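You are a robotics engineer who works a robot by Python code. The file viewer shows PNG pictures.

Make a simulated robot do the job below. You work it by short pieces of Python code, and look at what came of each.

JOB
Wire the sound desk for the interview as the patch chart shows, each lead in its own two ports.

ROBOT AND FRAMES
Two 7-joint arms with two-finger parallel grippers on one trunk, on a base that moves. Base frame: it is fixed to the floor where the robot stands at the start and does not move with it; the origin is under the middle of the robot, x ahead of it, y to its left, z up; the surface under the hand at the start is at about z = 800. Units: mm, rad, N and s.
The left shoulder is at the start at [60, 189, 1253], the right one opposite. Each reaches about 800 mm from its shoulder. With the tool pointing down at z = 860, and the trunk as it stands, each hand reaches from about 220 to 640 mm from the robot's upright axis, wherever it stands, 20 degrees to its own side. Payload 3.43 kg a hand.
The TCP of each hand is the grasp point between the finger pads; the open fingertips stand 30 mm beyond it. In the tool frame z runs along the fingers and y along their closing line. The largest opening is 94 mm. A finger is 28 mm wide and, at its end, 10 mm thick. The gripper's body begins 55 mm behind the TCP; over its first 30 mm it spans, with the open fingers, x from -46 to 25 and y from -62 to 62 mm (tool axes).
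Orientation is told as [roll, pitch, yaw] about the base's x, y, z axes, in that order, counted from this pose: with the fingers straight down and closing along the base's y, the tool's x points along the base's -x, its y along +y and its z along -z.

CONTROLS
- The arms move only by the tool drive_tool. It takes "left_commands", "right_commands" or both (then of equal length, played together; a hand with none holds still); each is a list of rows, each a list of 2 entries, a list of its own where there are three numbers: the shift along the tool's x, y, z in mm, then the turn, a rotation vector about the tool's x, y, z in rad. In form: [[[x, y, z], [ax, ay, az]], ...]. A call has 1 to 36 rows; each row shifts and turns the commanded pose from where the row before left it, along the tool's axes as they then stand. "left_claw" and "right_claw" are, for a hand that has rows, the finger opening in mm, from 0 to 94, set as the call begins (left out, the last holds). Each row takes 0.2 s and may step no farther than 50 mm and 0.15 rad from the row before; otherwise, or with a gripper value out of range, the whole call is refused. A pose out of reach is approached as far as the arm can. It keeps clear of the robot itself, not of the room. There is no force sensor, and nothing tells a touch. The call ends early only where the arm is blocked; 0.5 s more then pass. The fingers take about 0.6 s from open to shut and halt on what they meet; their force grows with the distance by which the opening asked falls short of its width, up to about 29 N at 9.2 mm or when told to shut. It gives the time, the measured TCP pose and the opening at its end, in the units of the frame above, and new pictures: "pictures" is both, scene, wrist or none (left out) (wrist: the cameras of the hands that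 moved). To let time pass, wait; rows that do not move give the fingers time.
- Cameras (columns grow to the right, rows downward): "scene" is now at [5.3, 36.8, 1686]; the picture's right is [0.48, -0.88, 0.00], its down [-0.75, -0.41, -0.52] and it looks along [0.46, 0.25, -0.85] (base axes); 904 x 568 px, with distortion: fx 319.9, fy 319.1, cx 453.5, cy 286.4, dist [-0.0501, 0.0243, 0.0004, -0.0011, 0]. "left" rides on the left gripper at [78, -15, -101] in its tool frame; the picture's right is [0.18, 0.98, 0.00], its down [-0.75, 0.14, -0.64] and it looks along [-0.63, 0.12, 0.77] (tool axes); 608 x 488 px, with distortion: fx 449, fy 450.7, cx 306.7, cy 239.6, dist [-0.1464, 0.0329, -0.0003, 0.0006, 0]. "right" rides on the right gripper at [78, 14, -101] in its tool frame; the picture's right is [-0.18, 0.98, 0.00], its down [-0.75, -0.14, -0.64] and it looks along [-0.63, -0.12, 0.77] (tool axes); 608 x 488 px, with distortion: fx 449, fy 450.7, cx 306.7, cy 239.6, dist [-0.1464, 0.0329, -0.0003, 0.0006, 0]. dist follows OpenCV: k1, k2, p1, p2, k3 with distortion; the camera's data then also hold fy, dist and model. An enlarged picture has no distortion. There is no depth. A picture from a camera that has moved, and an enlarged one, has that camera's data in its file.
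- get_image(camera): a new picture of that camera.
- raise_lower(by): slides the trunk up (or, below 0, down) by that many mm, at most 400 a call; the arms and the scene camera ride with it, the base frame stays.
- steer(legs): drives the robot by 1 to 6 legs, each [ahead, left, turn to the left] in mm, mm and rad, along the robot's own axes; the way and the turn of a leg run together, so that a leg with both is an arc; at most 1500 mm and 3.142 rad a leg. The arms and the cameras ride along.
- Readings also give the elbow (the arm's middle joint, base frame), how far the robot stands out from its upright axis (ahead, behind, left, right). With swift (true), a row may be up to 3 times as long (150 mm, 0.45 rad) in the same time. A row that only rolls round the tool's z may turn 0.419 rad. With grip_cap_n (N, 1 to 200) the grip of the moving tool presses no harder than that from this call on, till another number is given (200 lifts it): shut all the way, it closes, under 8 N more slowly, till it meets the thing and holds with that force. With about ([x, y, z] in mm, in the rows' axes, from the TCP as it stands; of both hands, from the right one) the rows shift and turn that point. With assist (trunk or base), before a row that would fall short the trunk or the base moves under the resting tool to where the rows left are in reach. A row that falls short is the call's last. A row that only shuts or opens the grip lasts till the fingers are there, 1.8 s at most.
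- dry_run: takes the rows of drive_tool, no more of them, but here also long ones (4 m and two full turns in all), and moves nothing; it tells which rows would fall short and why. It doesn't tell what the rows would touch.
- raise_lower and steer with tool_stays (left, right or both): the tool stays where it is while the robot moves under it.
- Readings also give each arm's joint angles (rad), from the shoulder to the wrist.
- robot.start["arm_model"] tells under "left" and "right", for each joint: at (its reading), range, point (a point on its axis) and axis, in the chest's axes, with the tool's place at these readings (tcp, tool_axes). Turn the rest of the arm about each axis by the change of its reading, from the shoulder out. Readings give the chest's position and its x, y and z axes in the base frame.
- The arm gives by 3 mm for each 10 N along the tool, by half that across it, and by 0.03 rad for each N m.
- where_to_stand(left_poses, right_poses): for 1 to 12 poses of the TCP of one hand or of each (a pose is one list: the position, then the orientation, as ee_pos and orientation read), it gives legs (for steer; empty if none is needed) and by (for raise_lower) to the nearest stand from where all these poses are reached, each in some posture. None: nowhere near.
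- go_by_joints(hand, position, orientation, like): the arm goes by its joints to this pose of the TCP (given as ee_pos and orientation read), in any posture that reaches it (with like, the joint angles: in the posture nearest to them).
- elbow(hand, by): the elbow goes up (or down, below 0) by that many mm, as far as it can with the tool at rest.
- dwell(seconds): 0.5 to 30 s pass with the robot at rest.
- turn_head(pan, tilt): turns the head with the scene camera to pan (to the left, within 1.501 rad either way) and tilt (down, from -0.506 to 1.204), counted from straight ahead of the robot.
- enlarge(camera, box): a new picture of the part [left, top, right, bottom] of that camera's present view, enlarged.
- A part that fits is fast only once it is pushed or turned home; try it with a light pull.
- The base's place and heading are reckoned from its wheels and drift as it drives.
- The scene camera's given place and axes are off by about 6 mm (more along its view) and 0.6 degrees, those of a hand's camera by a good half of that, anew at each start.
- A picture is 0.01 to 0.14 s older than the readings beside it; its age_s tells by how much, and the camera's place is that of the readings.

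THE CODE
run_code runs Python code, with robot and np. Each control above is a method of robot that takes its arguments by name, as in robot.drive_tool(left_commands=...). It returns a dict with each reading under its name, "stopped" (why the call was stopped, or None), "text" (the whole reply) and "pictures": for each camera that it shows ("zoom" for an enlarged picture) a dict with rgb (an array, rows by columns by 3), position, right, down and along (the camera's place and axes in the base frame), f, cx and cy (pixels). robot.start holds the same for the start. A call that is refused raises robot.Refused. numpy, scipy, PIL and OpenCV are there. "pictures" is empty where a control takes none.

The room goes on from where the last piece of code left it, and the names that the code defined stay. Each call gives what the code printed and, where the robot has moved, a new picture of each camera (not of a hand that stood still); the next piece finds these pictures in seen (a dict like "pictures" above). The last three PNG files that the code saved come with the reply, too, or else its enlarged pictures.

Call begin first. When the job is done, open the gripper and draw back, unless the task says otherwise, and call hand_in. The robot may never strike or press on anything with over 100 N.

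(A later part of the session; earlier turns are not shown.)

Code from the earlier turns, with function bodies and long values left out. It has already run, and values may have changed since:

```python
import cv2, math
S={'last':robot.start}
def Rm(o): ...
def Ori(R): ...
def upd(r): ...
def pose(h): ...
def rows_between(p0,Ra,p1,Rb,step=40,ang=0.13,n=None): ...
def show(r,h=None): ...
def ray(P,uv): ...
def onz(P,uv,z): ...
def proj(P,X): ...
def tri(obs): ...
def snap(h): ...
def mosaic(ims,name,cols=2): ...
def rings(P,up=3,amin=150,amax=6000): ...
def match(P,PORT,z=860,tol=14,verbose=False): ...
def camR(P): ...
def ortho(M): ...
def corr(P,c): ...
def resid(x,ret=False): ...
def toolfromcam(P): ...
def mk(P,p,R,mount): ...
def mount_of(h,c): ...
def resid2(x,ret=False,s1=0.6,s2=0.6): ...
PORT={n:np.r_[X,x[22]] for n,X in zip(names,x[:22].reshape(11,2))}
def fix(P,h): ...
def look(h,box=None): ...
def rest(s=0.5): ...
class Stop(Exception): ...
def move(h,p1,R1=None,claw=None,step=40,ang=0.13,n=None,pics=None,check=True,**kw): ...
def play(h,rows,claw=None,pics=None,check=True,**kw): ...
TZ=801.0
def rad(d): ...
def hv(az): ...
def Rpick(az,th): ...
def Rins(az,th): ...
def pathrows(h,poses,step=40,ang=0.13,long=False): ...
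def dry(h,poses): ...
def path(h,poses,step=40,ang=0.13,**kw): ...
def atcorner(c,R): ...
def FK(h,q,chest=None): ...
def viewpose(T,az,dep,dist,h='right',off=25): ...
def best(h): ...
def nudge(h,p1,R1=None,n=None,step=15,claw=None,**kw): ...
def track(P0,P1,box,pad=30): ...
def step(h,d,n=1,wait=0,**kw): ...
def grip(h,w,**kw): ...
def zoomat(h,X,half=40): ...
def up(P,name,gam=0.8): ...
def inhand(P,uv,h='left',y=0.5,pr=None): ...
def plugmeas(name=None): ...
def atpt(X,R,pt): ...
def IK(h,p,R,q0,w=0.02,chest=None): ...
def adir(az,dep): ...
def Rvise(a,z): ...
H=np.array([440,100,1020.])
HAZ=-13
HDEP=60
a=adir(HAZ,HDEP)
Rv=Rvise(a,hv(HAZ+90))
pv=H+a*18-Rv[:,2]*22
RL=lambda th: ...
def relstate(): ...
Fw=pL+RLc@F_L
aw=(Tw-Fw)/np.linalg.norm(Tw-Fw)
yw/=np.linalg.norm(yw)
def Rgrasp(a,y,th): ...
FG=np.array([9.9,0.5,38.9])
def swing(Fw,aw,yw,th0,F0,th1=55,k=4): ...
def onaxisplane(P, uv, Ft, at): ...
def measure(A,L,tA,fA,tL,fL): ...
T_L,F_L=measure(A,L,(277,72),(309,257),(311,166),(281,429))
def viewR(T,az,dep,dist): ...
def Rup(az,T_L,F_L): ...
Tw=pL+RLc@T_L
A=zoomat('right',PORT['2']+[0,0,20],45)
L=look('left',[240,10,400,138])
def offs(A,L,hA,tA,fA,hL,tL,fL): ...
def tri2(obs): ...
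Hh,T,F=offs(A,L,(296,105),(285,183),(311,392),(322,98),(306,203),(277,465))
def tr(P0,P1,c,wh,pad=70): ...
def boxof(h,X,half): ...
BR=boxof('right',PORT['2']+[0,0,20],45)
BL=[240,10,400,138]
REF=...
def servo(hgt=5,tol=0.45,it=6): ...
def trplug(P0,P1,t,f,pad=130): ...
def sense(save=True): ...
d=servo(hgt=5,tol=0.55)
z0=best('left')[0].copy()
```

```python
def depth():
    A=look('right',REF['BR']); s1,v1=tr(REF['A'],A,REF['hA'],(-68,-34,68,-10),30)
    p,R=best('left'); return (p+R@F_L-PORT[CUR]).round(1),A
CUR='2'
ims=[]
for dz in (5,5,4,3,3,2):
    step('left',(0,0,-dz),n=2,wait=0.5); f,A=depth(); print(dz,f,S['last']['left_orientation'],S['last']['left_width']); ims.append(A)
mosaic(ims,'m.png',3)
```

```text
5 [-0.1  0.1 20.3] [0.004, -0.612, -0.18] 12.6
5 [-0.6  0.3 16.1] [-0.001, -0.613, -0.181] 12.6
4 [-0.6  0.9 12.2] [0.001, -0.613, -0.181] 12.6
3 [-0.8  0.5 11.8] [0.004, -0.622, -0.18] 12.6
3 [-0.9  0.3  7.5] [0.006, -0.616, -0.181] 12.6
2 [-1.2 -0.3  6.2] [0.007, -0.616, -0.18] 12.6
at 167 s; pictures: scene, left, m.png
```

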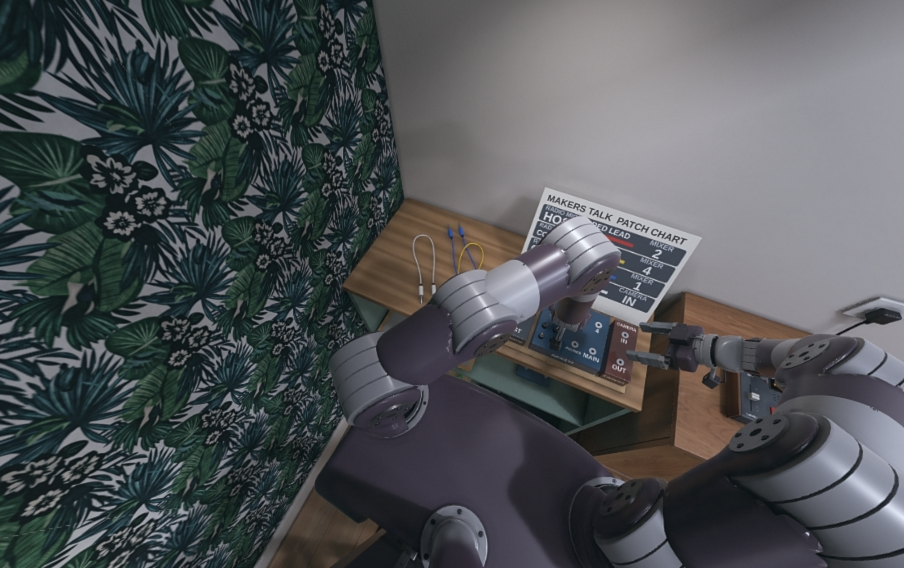

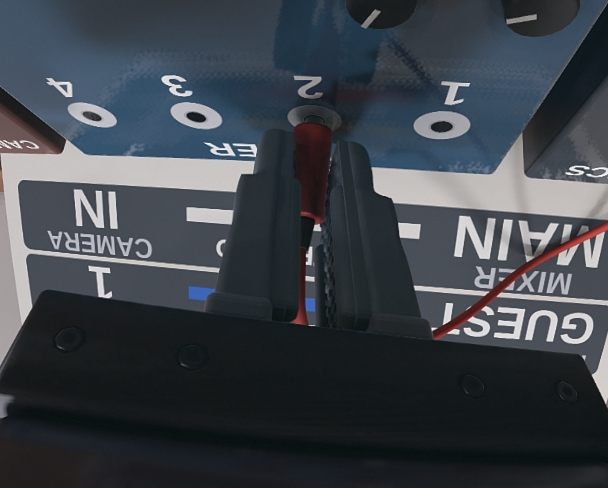

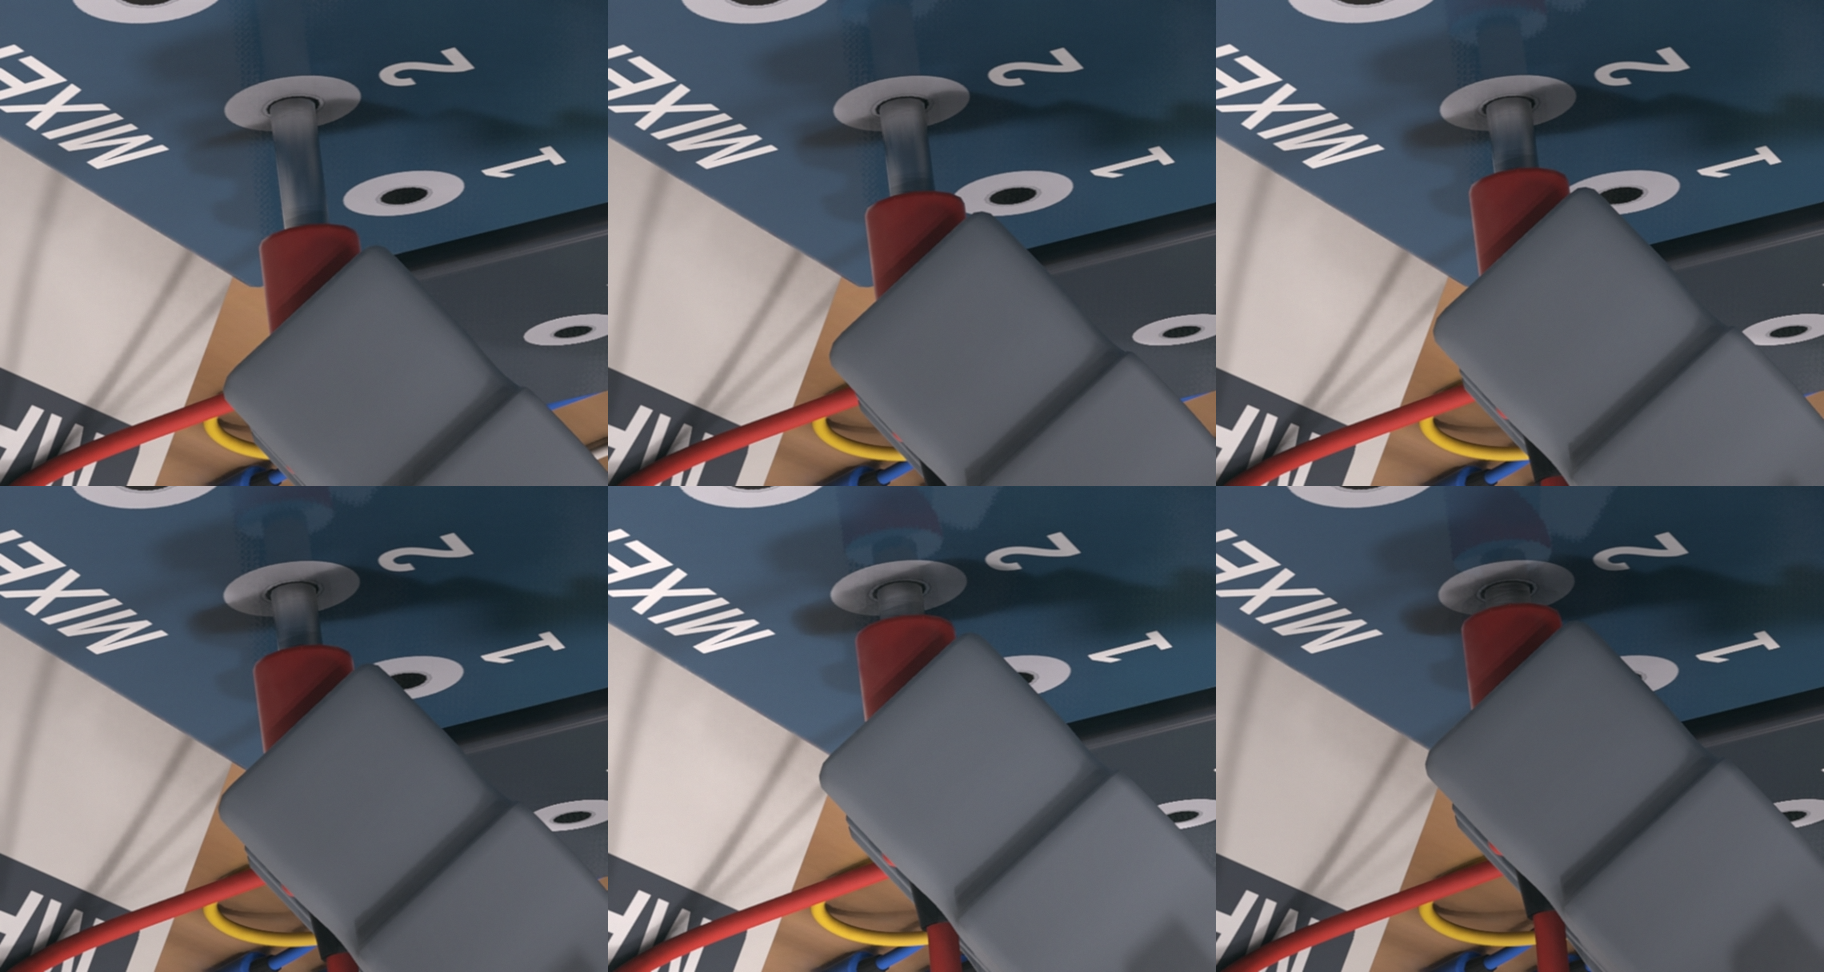

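```python
ims=[]
for dz in (2.5,2.5,2):
    step('left',(0,0,-dz),n=2,wait=0.5); f,A=depth(); print(dz,f,S['last']['left_orientation'],S['last']['left_width']); ims.append(A)
mosaic(ims,'m.png',3)
```

```text
2.5 [-0.6  0.5  3.4] [0.003, -0.616, -0.182] 12.6
2.5 [-1.   0.5  0.5] [0.003, -0.618, -0.182] 12.6
2 [-0.3  0.5  1.1] [0.005, -0.618, -0.182] 12.6
at 170 s; pictures: scene, left, m.png
```

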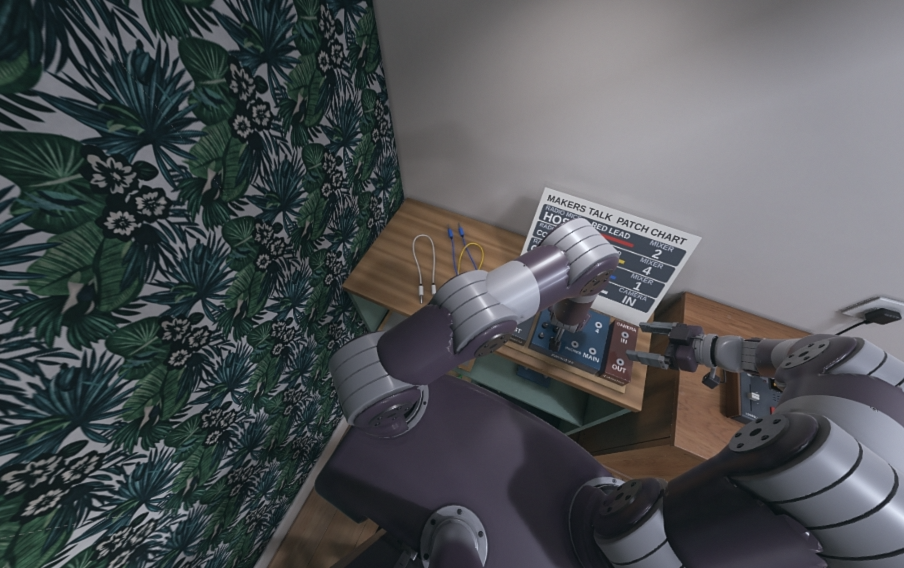

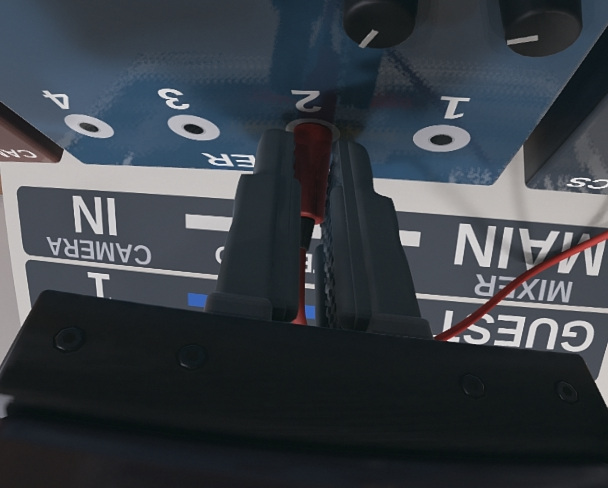

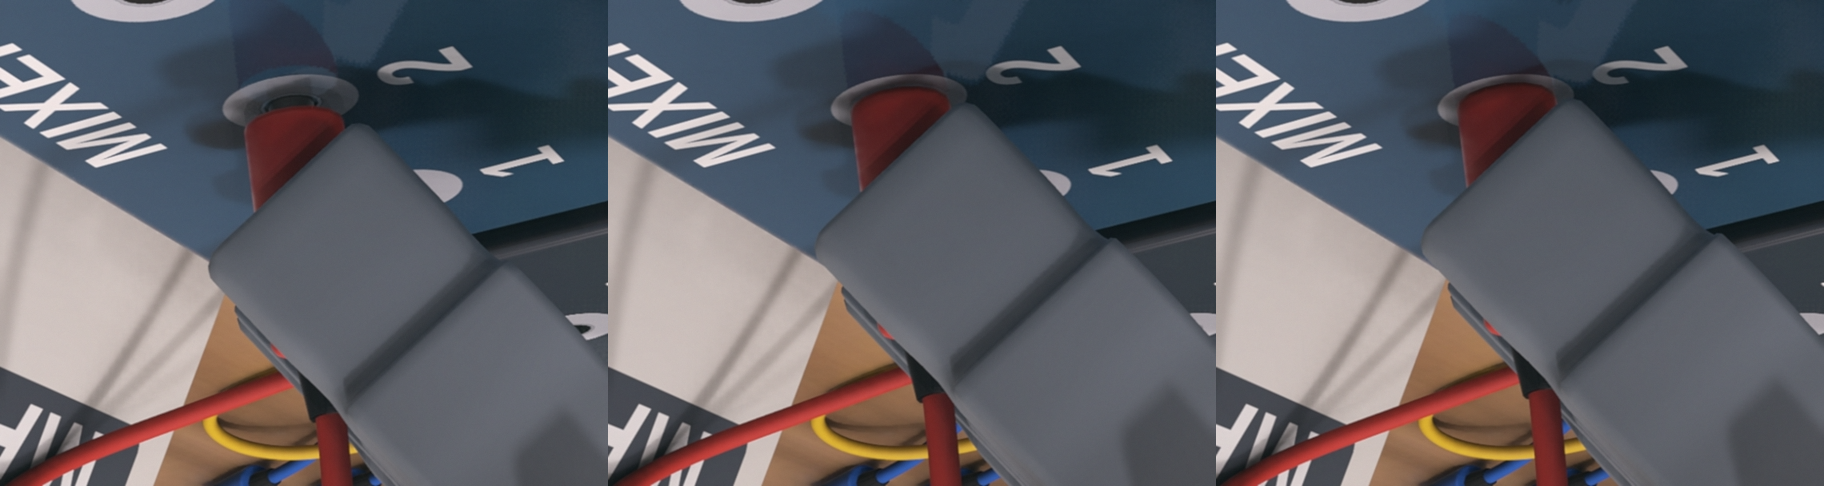

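```python
def plugpos():
    A=look('right',REF['BR']); s1,v1=tr(REF['A'],A,REF['hA'],(40,-75,200,-10),30)
    im=A['rgb'].astype(int); m=(im[...,0]>1.5*im[...,1])&(im[...,0]>im[...,2]*1.3)&(im[...,0]>30)
    c=(REF['hA']+s1).round().astype(int); col=m[:,c[0]-8:c[0]+8].mean(1)>0.6
    top=np.argmax(col[max(0,c[1]-40):])+max(0,c[1]-40)
    return top-c[1],A
ims=[]
for dz in (0,-2,3,2,2,1):
    step('left',(0,0,dz),n=2,wait=0.5); t,A=plugpos(); p,R=best('left'); print(dz,t,(p+R@F_L-PORT[CUR]).round(1)); ims.append(A)
mosaic(ims,'m.png',3)
```

```text
0 -20 [-0.3  0.5  1.1]
-2 -19 [-0.8 -0.1  0.6]
3 -20 [-0.6  0.6  0.9]
2 -20 [-0.2  0.9  1.3]
2 -19 [-0.4  0.6  0.8]
1 -20 [-0.5  0.2  1.1]
at 177 s; pictures: scene, m.png
```

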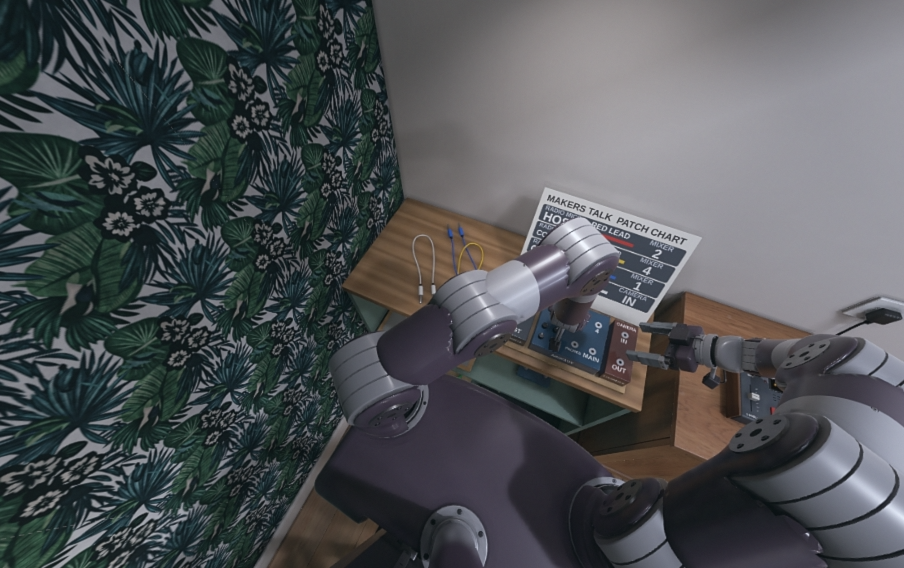

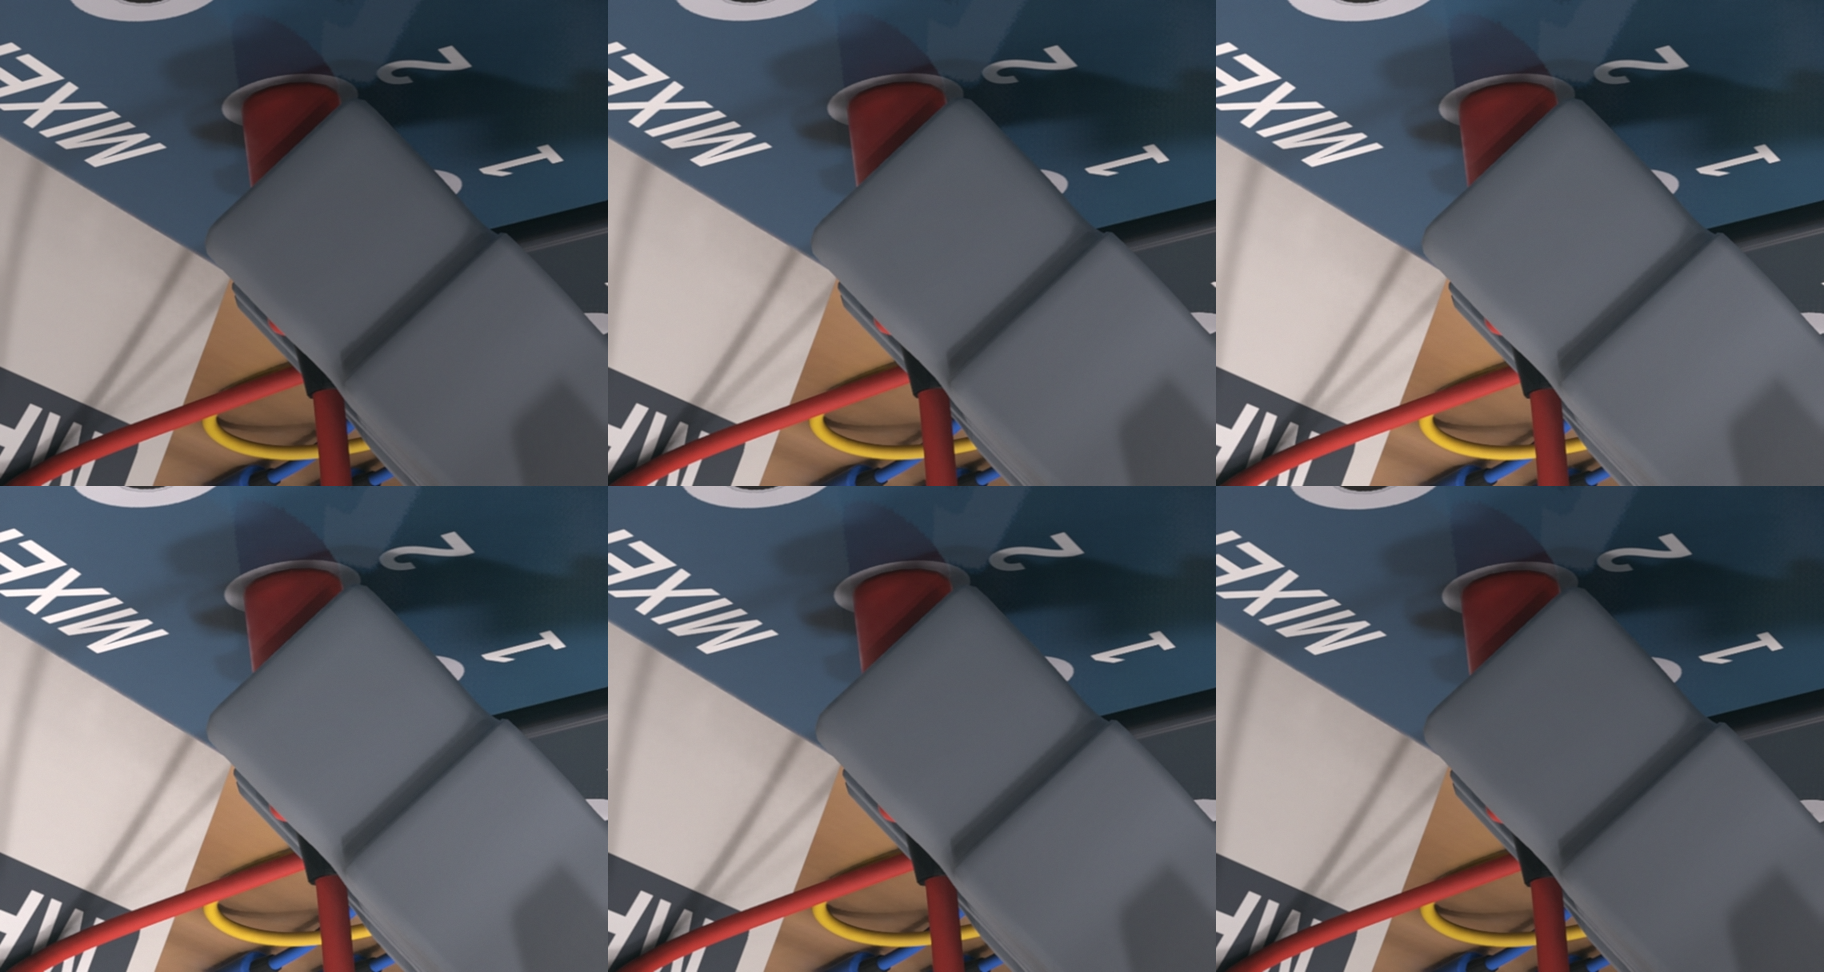

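```python
def release(h='left',w=28):
    grip(h,w); rest(0.5)
    p,R=best(h); hz=R[:,2].copy(); hz[2]=0; hz/=np.linalg.norm(hz)
    path(h,[(p-hz*30+[0,0,25],R),(p-hz*60+[0,0,80],R)],step=15)
release(); rest()
A=look('right'); B=look('right',BR); mosaic([A,B,look('left')],'m.png',3)
p,R=best('left')
path('left',[((440,120,1010),Rins(-10,55)),((440,160,1000),Rins(-4.5,55)),((440,160,1000),Rpick(175.5,0)),((420,200,930),Rpick(185,0))],claw=60); rest(); show(S['last'],'left')
```

```text
left width 27.6 None
left [419.1, 199.1, 930.2] [-0.002, -0.004, 0.093] w 59.7 q [0.033, 0.927, 0.096, 1.965, 0.012, 0.148, 0.045]
t 184.4 stopped None chest [2.6, -1.4, 1250.1]
at 184 s; pictures: scene, left, m.png
```

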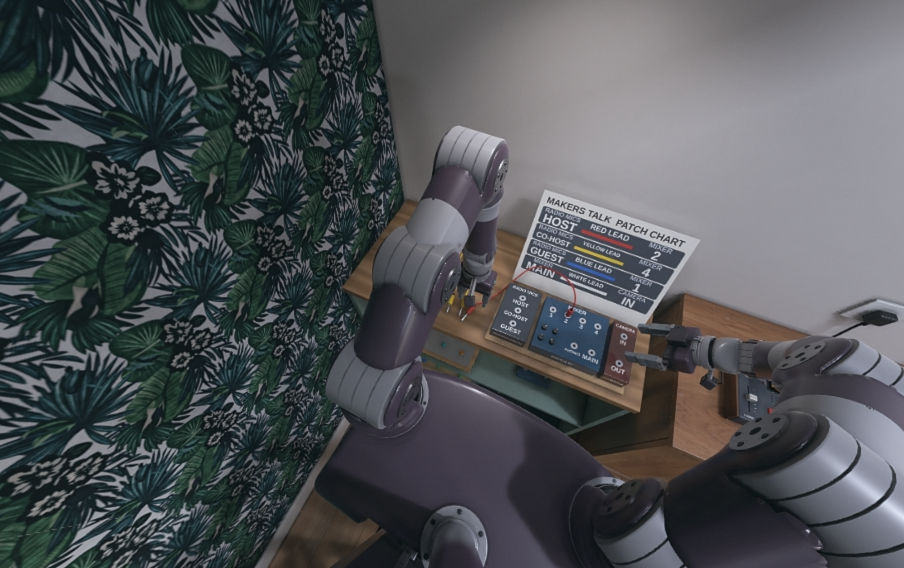

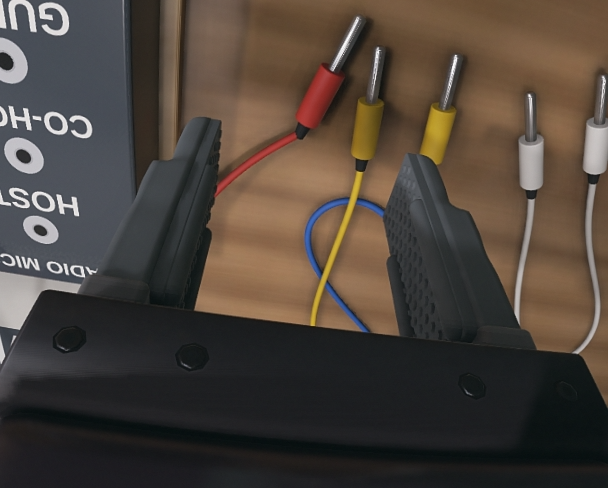

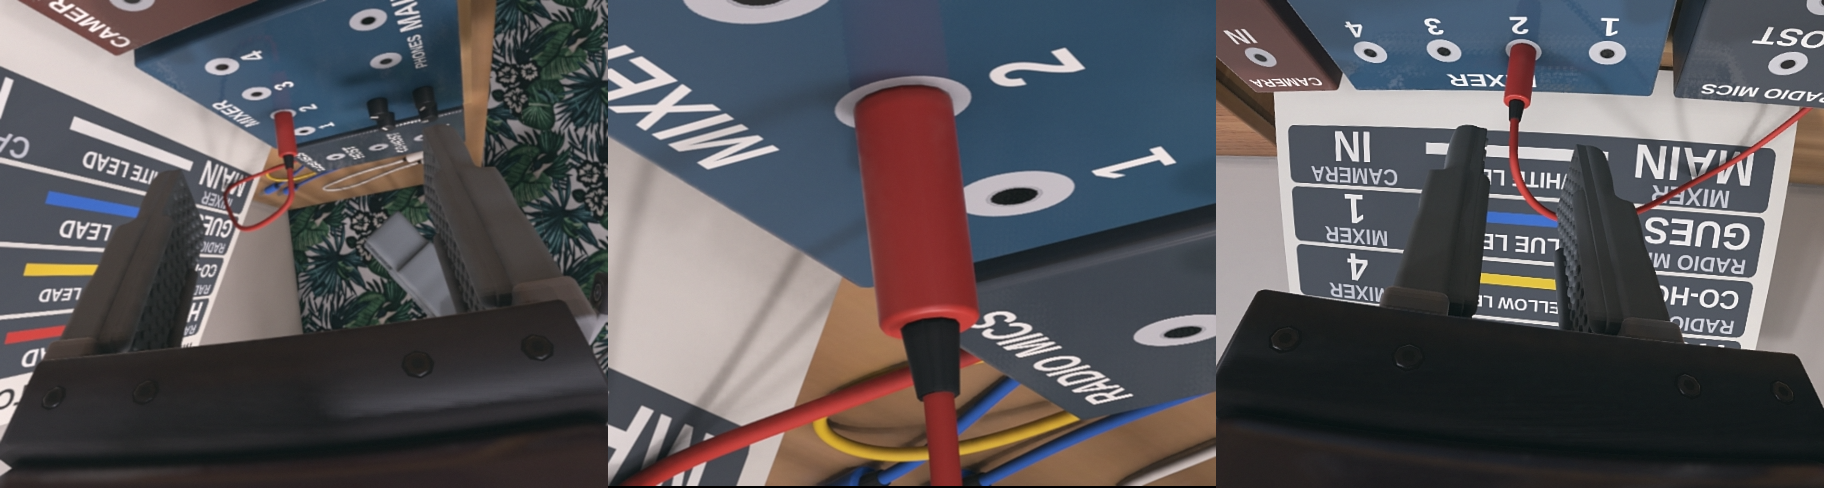

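```python
def plugon(P,t,f,r,z=TZ):
    T=onz(P,[t],z+4)[0];F=onz(P,[f],z+7)[0];Rr=onz(P,[r],z+9)[0]
    az=np.degrees(np.arctan2(*(T-Rr)[[1,0]]))%360
    print('T',T,'F',F,'R',Rr,'az',az.round(1),'len',np.linalg.norm(T-F).round(1),np.linalg.norm(F-Rr).round(1)); return F,az
L=look('left')
Fr,azr=plugon(L,(360,17),(331,69),(305,121)); Fy,azy=plugon(L,(381,47),(372,102),(361,155))
Rg=Rpick(azr,0)
for s in (-30,0,16,32): 
    X=Fy-hv(azy)*s; print(s,Rg.T@(X-Fr))
pg=Fr-hv(azr)*24; pg[2]=870
path('left',[(pg+[0,0,20],Rg),(pg,Rg)],claw=22,step=20); rest(); show(S['last'],'left')
```

```text
T [386.013 216.484 805.   ] F [413.71  210.649 808.   ] R [444.106 205.796 810.   ] az 169.6 len 28.5 30.8
T [396.621 231.484 805.   ] F [424.37 236.9  808.  ] R [455.126 241.903 810.   ] az 190.1 len 28.4 31.2
-30 [22.362 17.229  0.   ]
0 [-5.734 27.746  0.   ]
16 [-20.719  33.355   0.   ]
32 [-35.704  38.964   0.   ]
left [436.8, 207.6, 869.4] [0.001, 0.003, -0.186] w 21.8 q [0.051, 1.126, 0.106, 1.773, -0.005, 0.134, -0.23]
t 186.3 stopped None chest [2.8, -1.3, 1250.1]
at 186 s; pictures: scene, left
```

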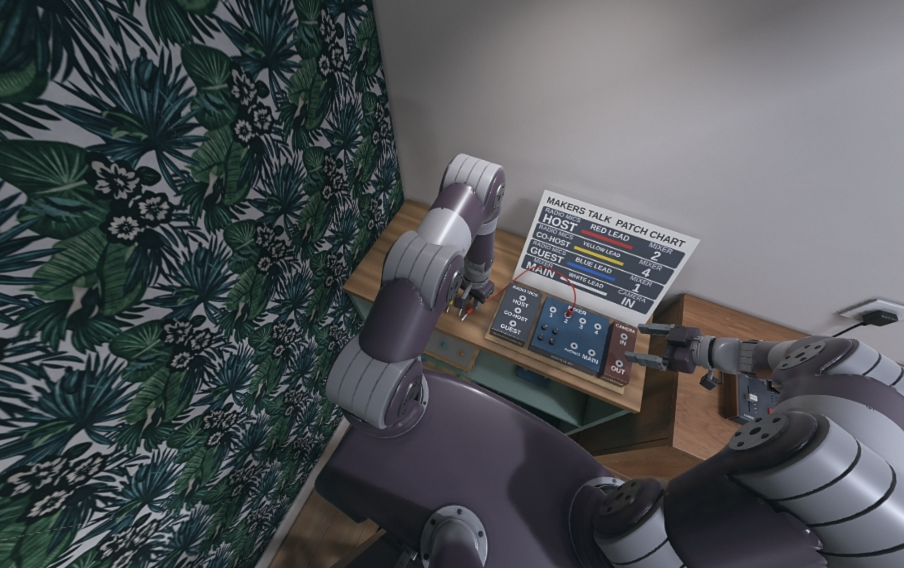

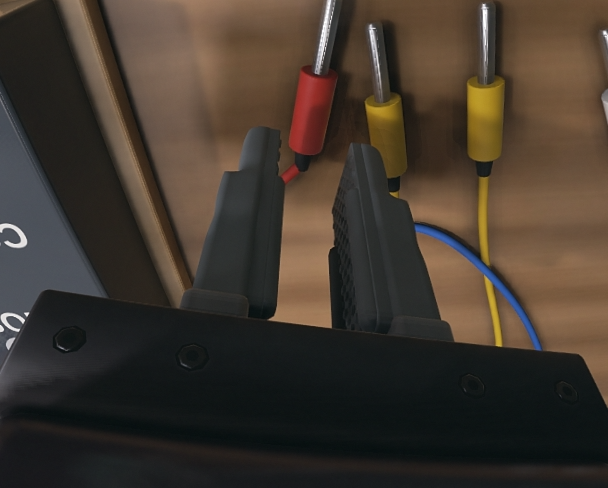

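```python
L=look('left')
Fr,azr=plugon(L,(333,0),(320,72),(305,148))
def pick(Fr,az,s=22,z=832,h='left',w=None):
    Rg=Rpick(az,0); pg=Fr-hv(az)*s; pg[2]=z
    nudge(h,pg+[0,0,16],Rg,claw=w); rest()
    p,R=best(h); e=pg-p; e[:2]*=0.6; step(h,e,n=3,wait=0.5); p,R=best(h); print('at',p,'err',R.T@(p-pg))
    a=look(h); grip(h,0); rest(1.0); b=look(h)
    step(h,(0,0,30),n=8,wait=0.5); c=look(h); mosaic([a,b,c],'m.png',3); print('width',S['last'][h+'_width'])
pick(Fr,azr)
```

```text
T [389.    216.845 805.   ] F [413.812 212.796 808.   ] R [444.5   207.353 810.   ] az 170.3 len 25.3 31.2
at [436.197 208.991 831.777] err [-0.705  0.025  0.228]
left width 12.3 None
width 12.3
at 193 s; pictures: scene, left, m.png
```

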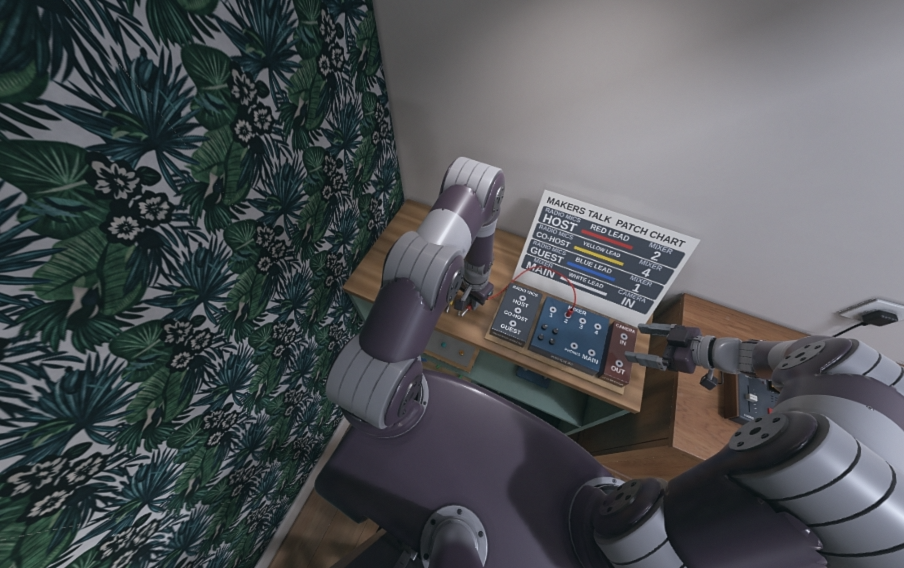

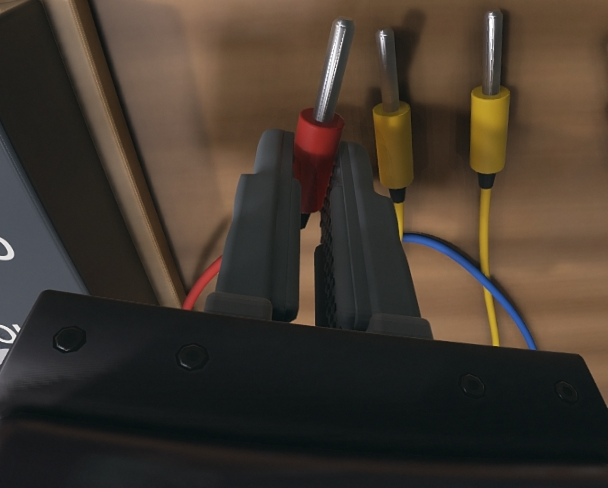

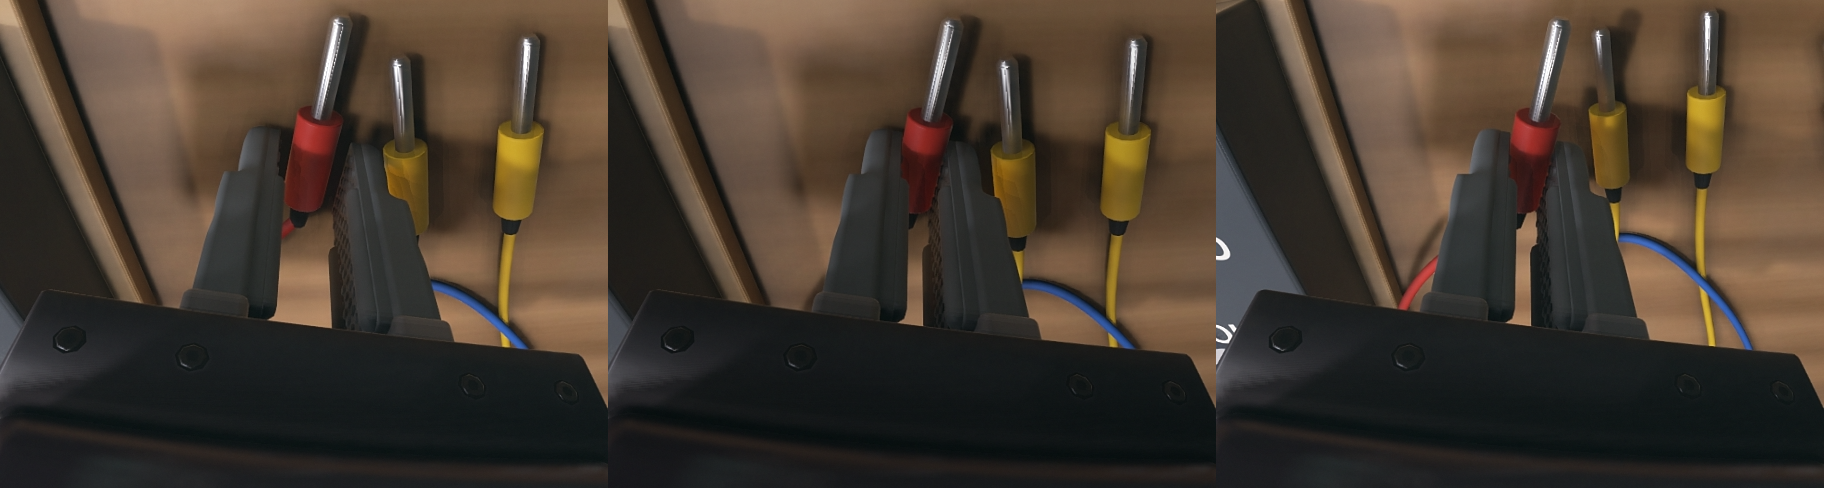

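```python
def present(Hp=None,via=None):
    global H,HAZ,a,Rv,pv
    if Hp is not None: H=np.array(Hp,float)
    HAZ=np.degrees(np.arctan2(H[1]-189,H[0]-60)); a=adir(HAZ,HDEP); Rv=Rvise(a,hv(HAZ+90)); pv=H+a*18-Rv[:,2]*22
    Ft=np.array([23,0.5,24.5]); p,R=best('left')
    seq=(via if via is not None else [(np.r_[p[:2],960],R)])+[atpt(H-[0,0,20],Rpick(HAZ+180,0),Ft),atpt(H,Rpick(HAZ+180,2-HDEP),Ft)]
    path('left',seq,step=15,ang=0.07); rest()
    pr,Rr=best('right')
    path('right',[(pv-Rv[:,2]*230+[0,0,10],Rv),(pv-Rv[:,2]*100,Rv)],claw=44,step=30,ang=0.1); rest(); show(S['last'])
    A=zoomat('right',H+a*8,60); L=look('left',[240,0,400,128+16]); mosaic([(255*(A['rgb']/255.)**0.65).astype(np.uint8),(255*(L['rgb']/255.)**0.75).astype(np.uint8)],'m.png')
    return A,L
A,L=present()
```

```text
left [429.7, 103.2, 1053.1] [-0.002, -1.008, -0.224] w 12.3 q [-0.227, 0.552, 0.482, 2.356, -0.002, -1.258, 0.002]
right [403.9, -19.0, 1008.1] [1.567, -1.048, -0.228] w 44.0 q [0.096, 0.792, 1.075, 1.244, -1.435, -1.566, 0.552]
t 205.0 stopped None chest [2.6, -0.7, 1246.9]
at 205 s; pictures: scene, right, left, m.png
```

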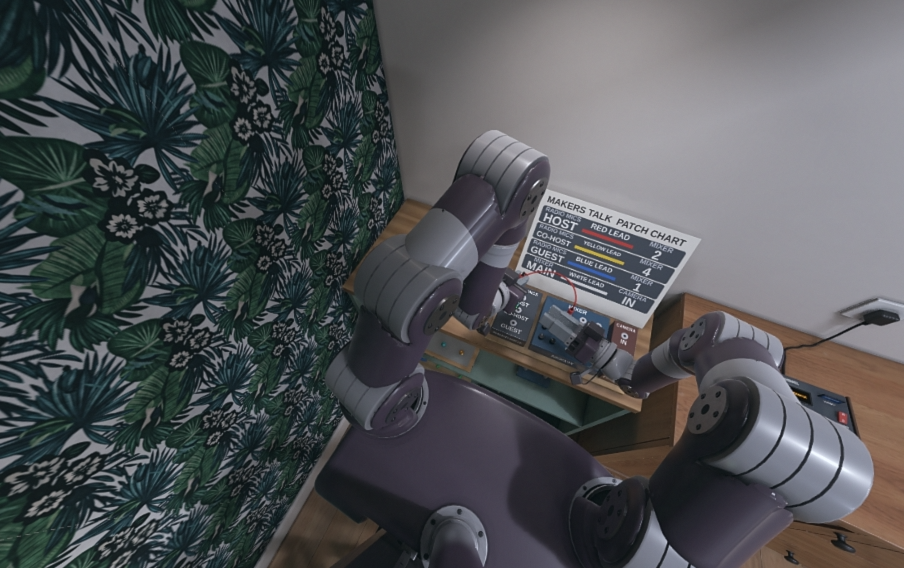

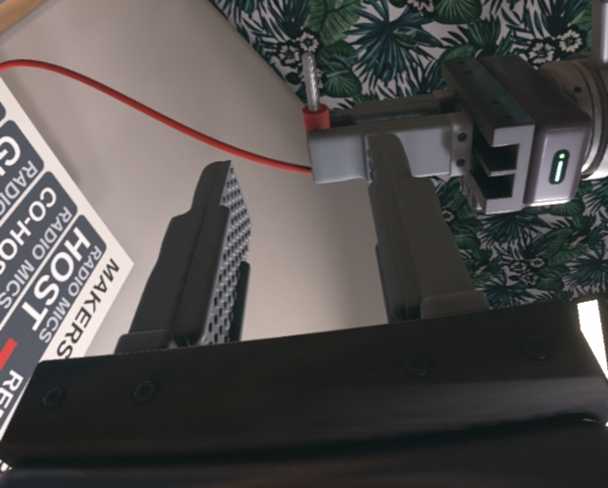

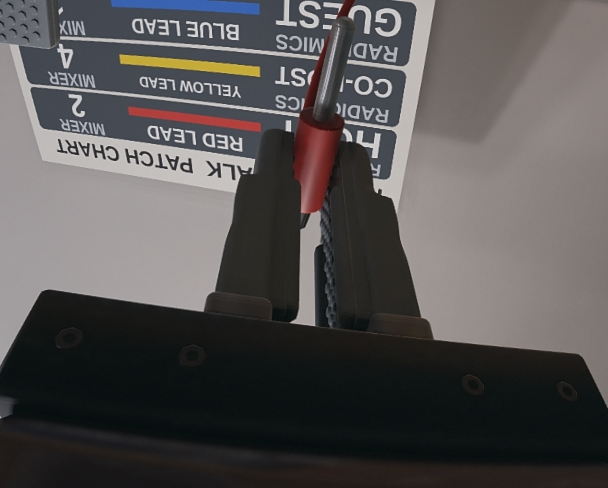

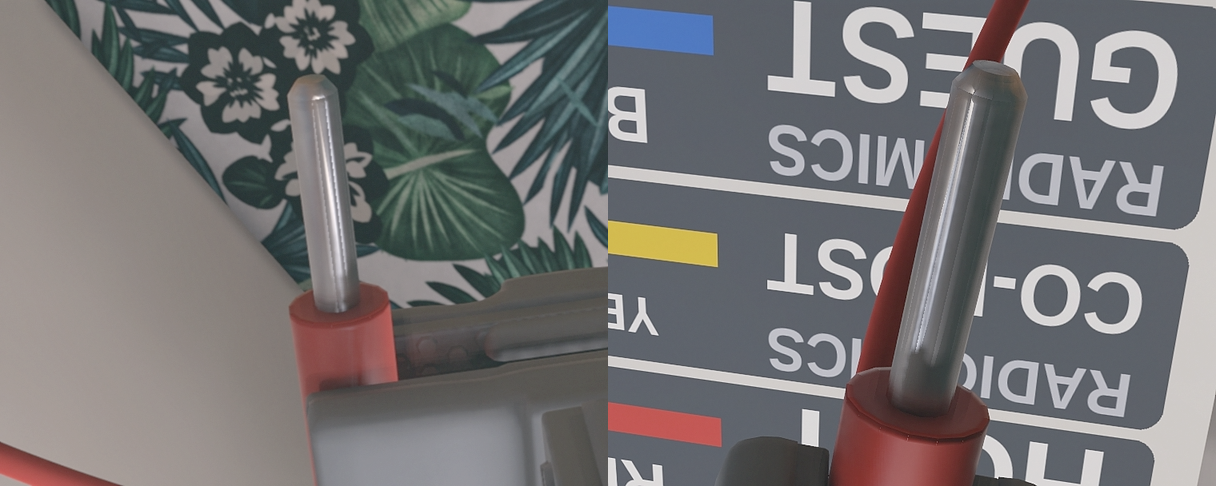

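```python
def vise(T_,F_):
    global T_L,F_L,Fw,Tw,aw,yw
    T_L,F_L=T_,F_
    pL,RLc=best('left'); F=pL+RLc@F_L; at=(T_L-F_L); at[1]=0; at/=np.linalg.norm(at); am=RLc@at
    Rv2=Rvise(am,RLc[:,1]); pv2=F+am*18-Rv2[:,2]*21
    nudge('right',pv2-Rv2[:,2]*30,Rv2,claw=26); rest()
    f,t,RR=relstate(); d=RR@(f-np.array([-18,0,21.])); step('right',d,n=4,wait=0.5)
    for i in range(3):
        f,t,RR=relstate(); e=(f+t)/2-np.array([-3,0,21.]); print('pin in right hand',e)
        if abs(e[1])<1.1 and abs(e[0])<2 and abs(e[2])<2.5: break
        step('right',RR@e*0.6,wait=0.5)
    else: raise Stop('not centred')
    pL,RLc=best('left'); Fw=pL+RLc@F_L; Tw=pL+RLc@T_L; aw=RLc@at; yw=RLc[:,1]
    a0=look('right',[200,70,420,246])
    w=grip('right',0)['right_width']; rest(1.0)
    if not 3.5<S['last']['right_width']<6.5: raise Stop('vise width')
    grip('left',28); rest(0.5); c0=look('left',[200,40,420,216])
    th0=np.degrees(np.arctan2(at[2],at[0]))
    path('left',swing(Fw,aw,yw,th0,F_L),step=10,ang=0.06); rest()
    C=look('left',[200,80,420,256]); print('front in left',C['R'].T@(Fw-C['tcp']))
    mosaic([a0,c0,C],'m.png',3); return C
T_,F_=measure(A,L,(312,79),(339,305),(383,68),(309,403))
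C=vise(T_,F_)
```

```text
T [52.174  0.223 22.718] [0.2, 0.2] F [22.24   0.382 23.316] [0.4, 0.4] len 29.94 theta -1.1 side -0.3
pin in right hand [ 2.742  0.211 -0.889]
pin in right hand [0.807 0.145 0.482]
right width 4.8 None
left width 27.8 None
front in left [12.943  0.164 40.384]
at 219 s; pictures: scene, right, left, m.png
```

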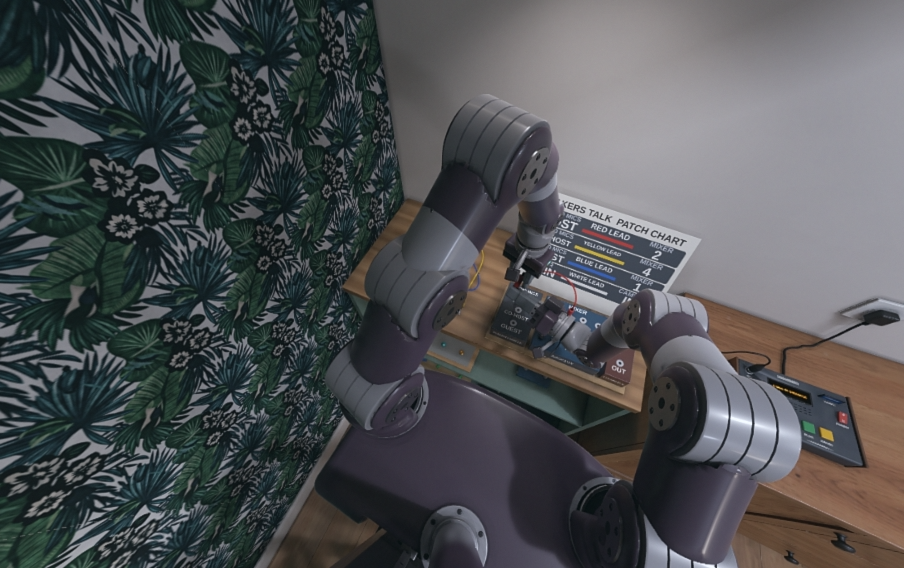

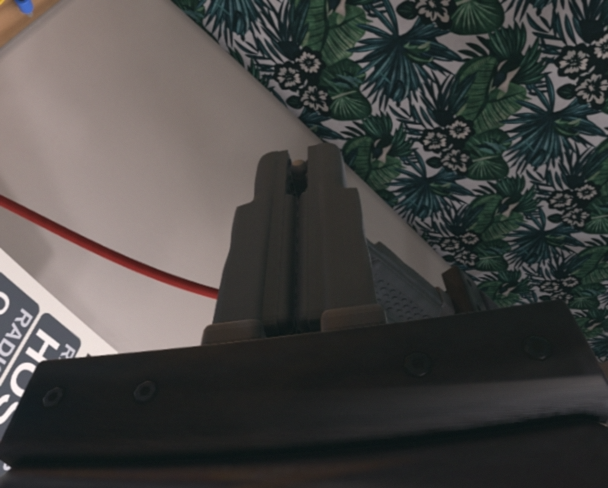

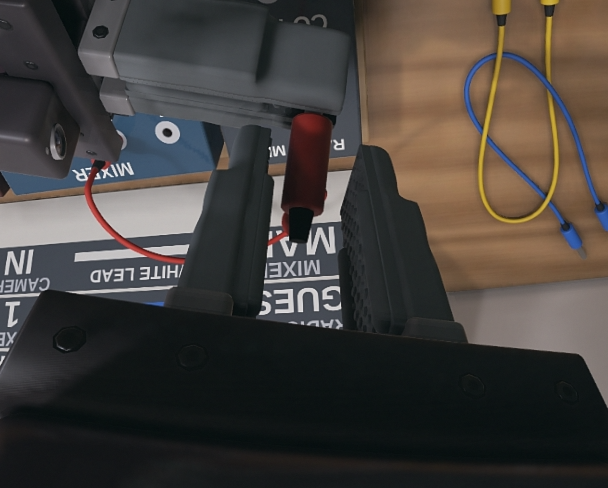

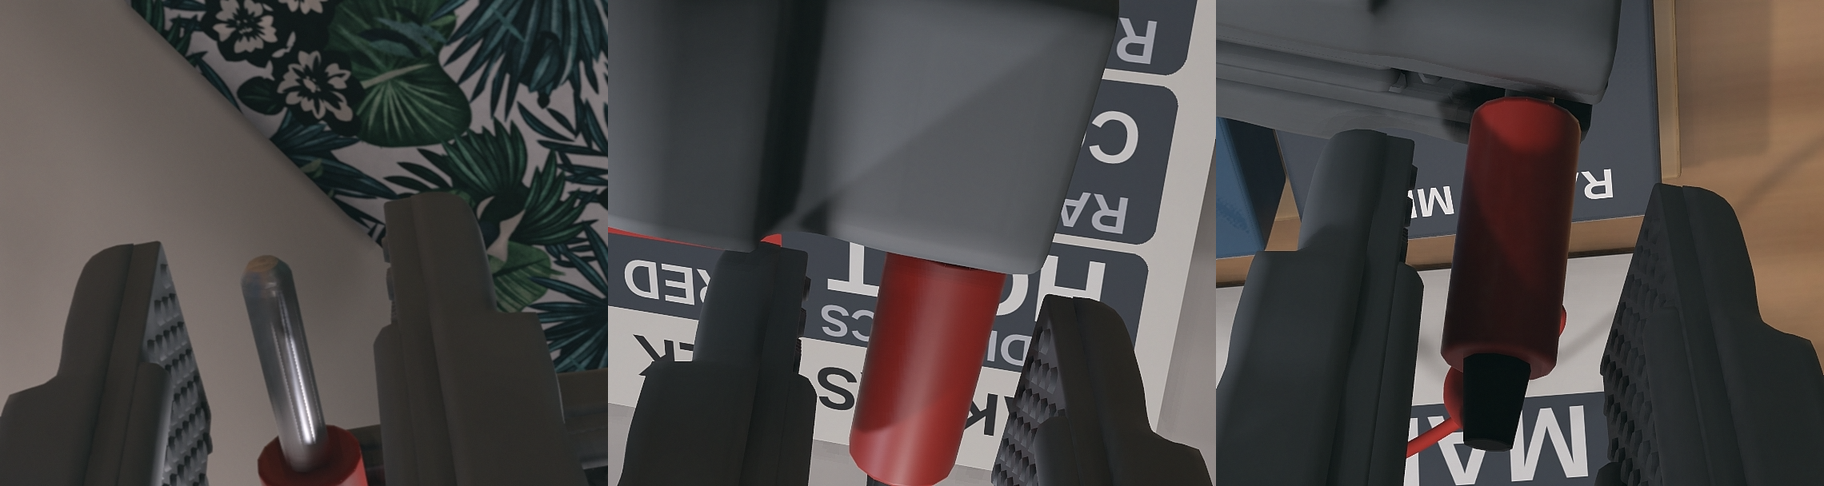

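```python
def regrip(C,f,r):
    q=onaxisplane(C,[f,r],C['R'].T@(Fw-C['tcp']),C['R'].T@aw); print(q)
    e=q[0]-FG; e[1]=q[:,1].mean()-0.6
    step('left',C['R']@e*0.75,wait=0.5)
    c1=look('left',[200,80,420,256])
    grip('left',0); rest(1.0)
    if not 11.5<S['last']['left_width']<14: raise Stop('regrip width')
    grip('right',50); rest(0.5)
    pR,RR=best('right'); move('right',pR-RR[:,2]*110,RR,step=25); rest()
    A=zoomat('right',Fw+aw*8,60); L=look('left',[240,20,400,148])
    mosaic([(255*(A['rgb']/255.)**0.65).astype(np.uint8),(255*(L['rgb']/255.)**0.7).astype(np.uint8)],'m.png'); return A,L
A,L=regrip(C,(311,118),(283,356))
```

```text
[[13.245 -0.323 40.816]
 [-5.118 -0.284 14.578]]
left width 12.5 None
right width 49.8 None
at 224 s; pictures: scene, right, left, m.png
```

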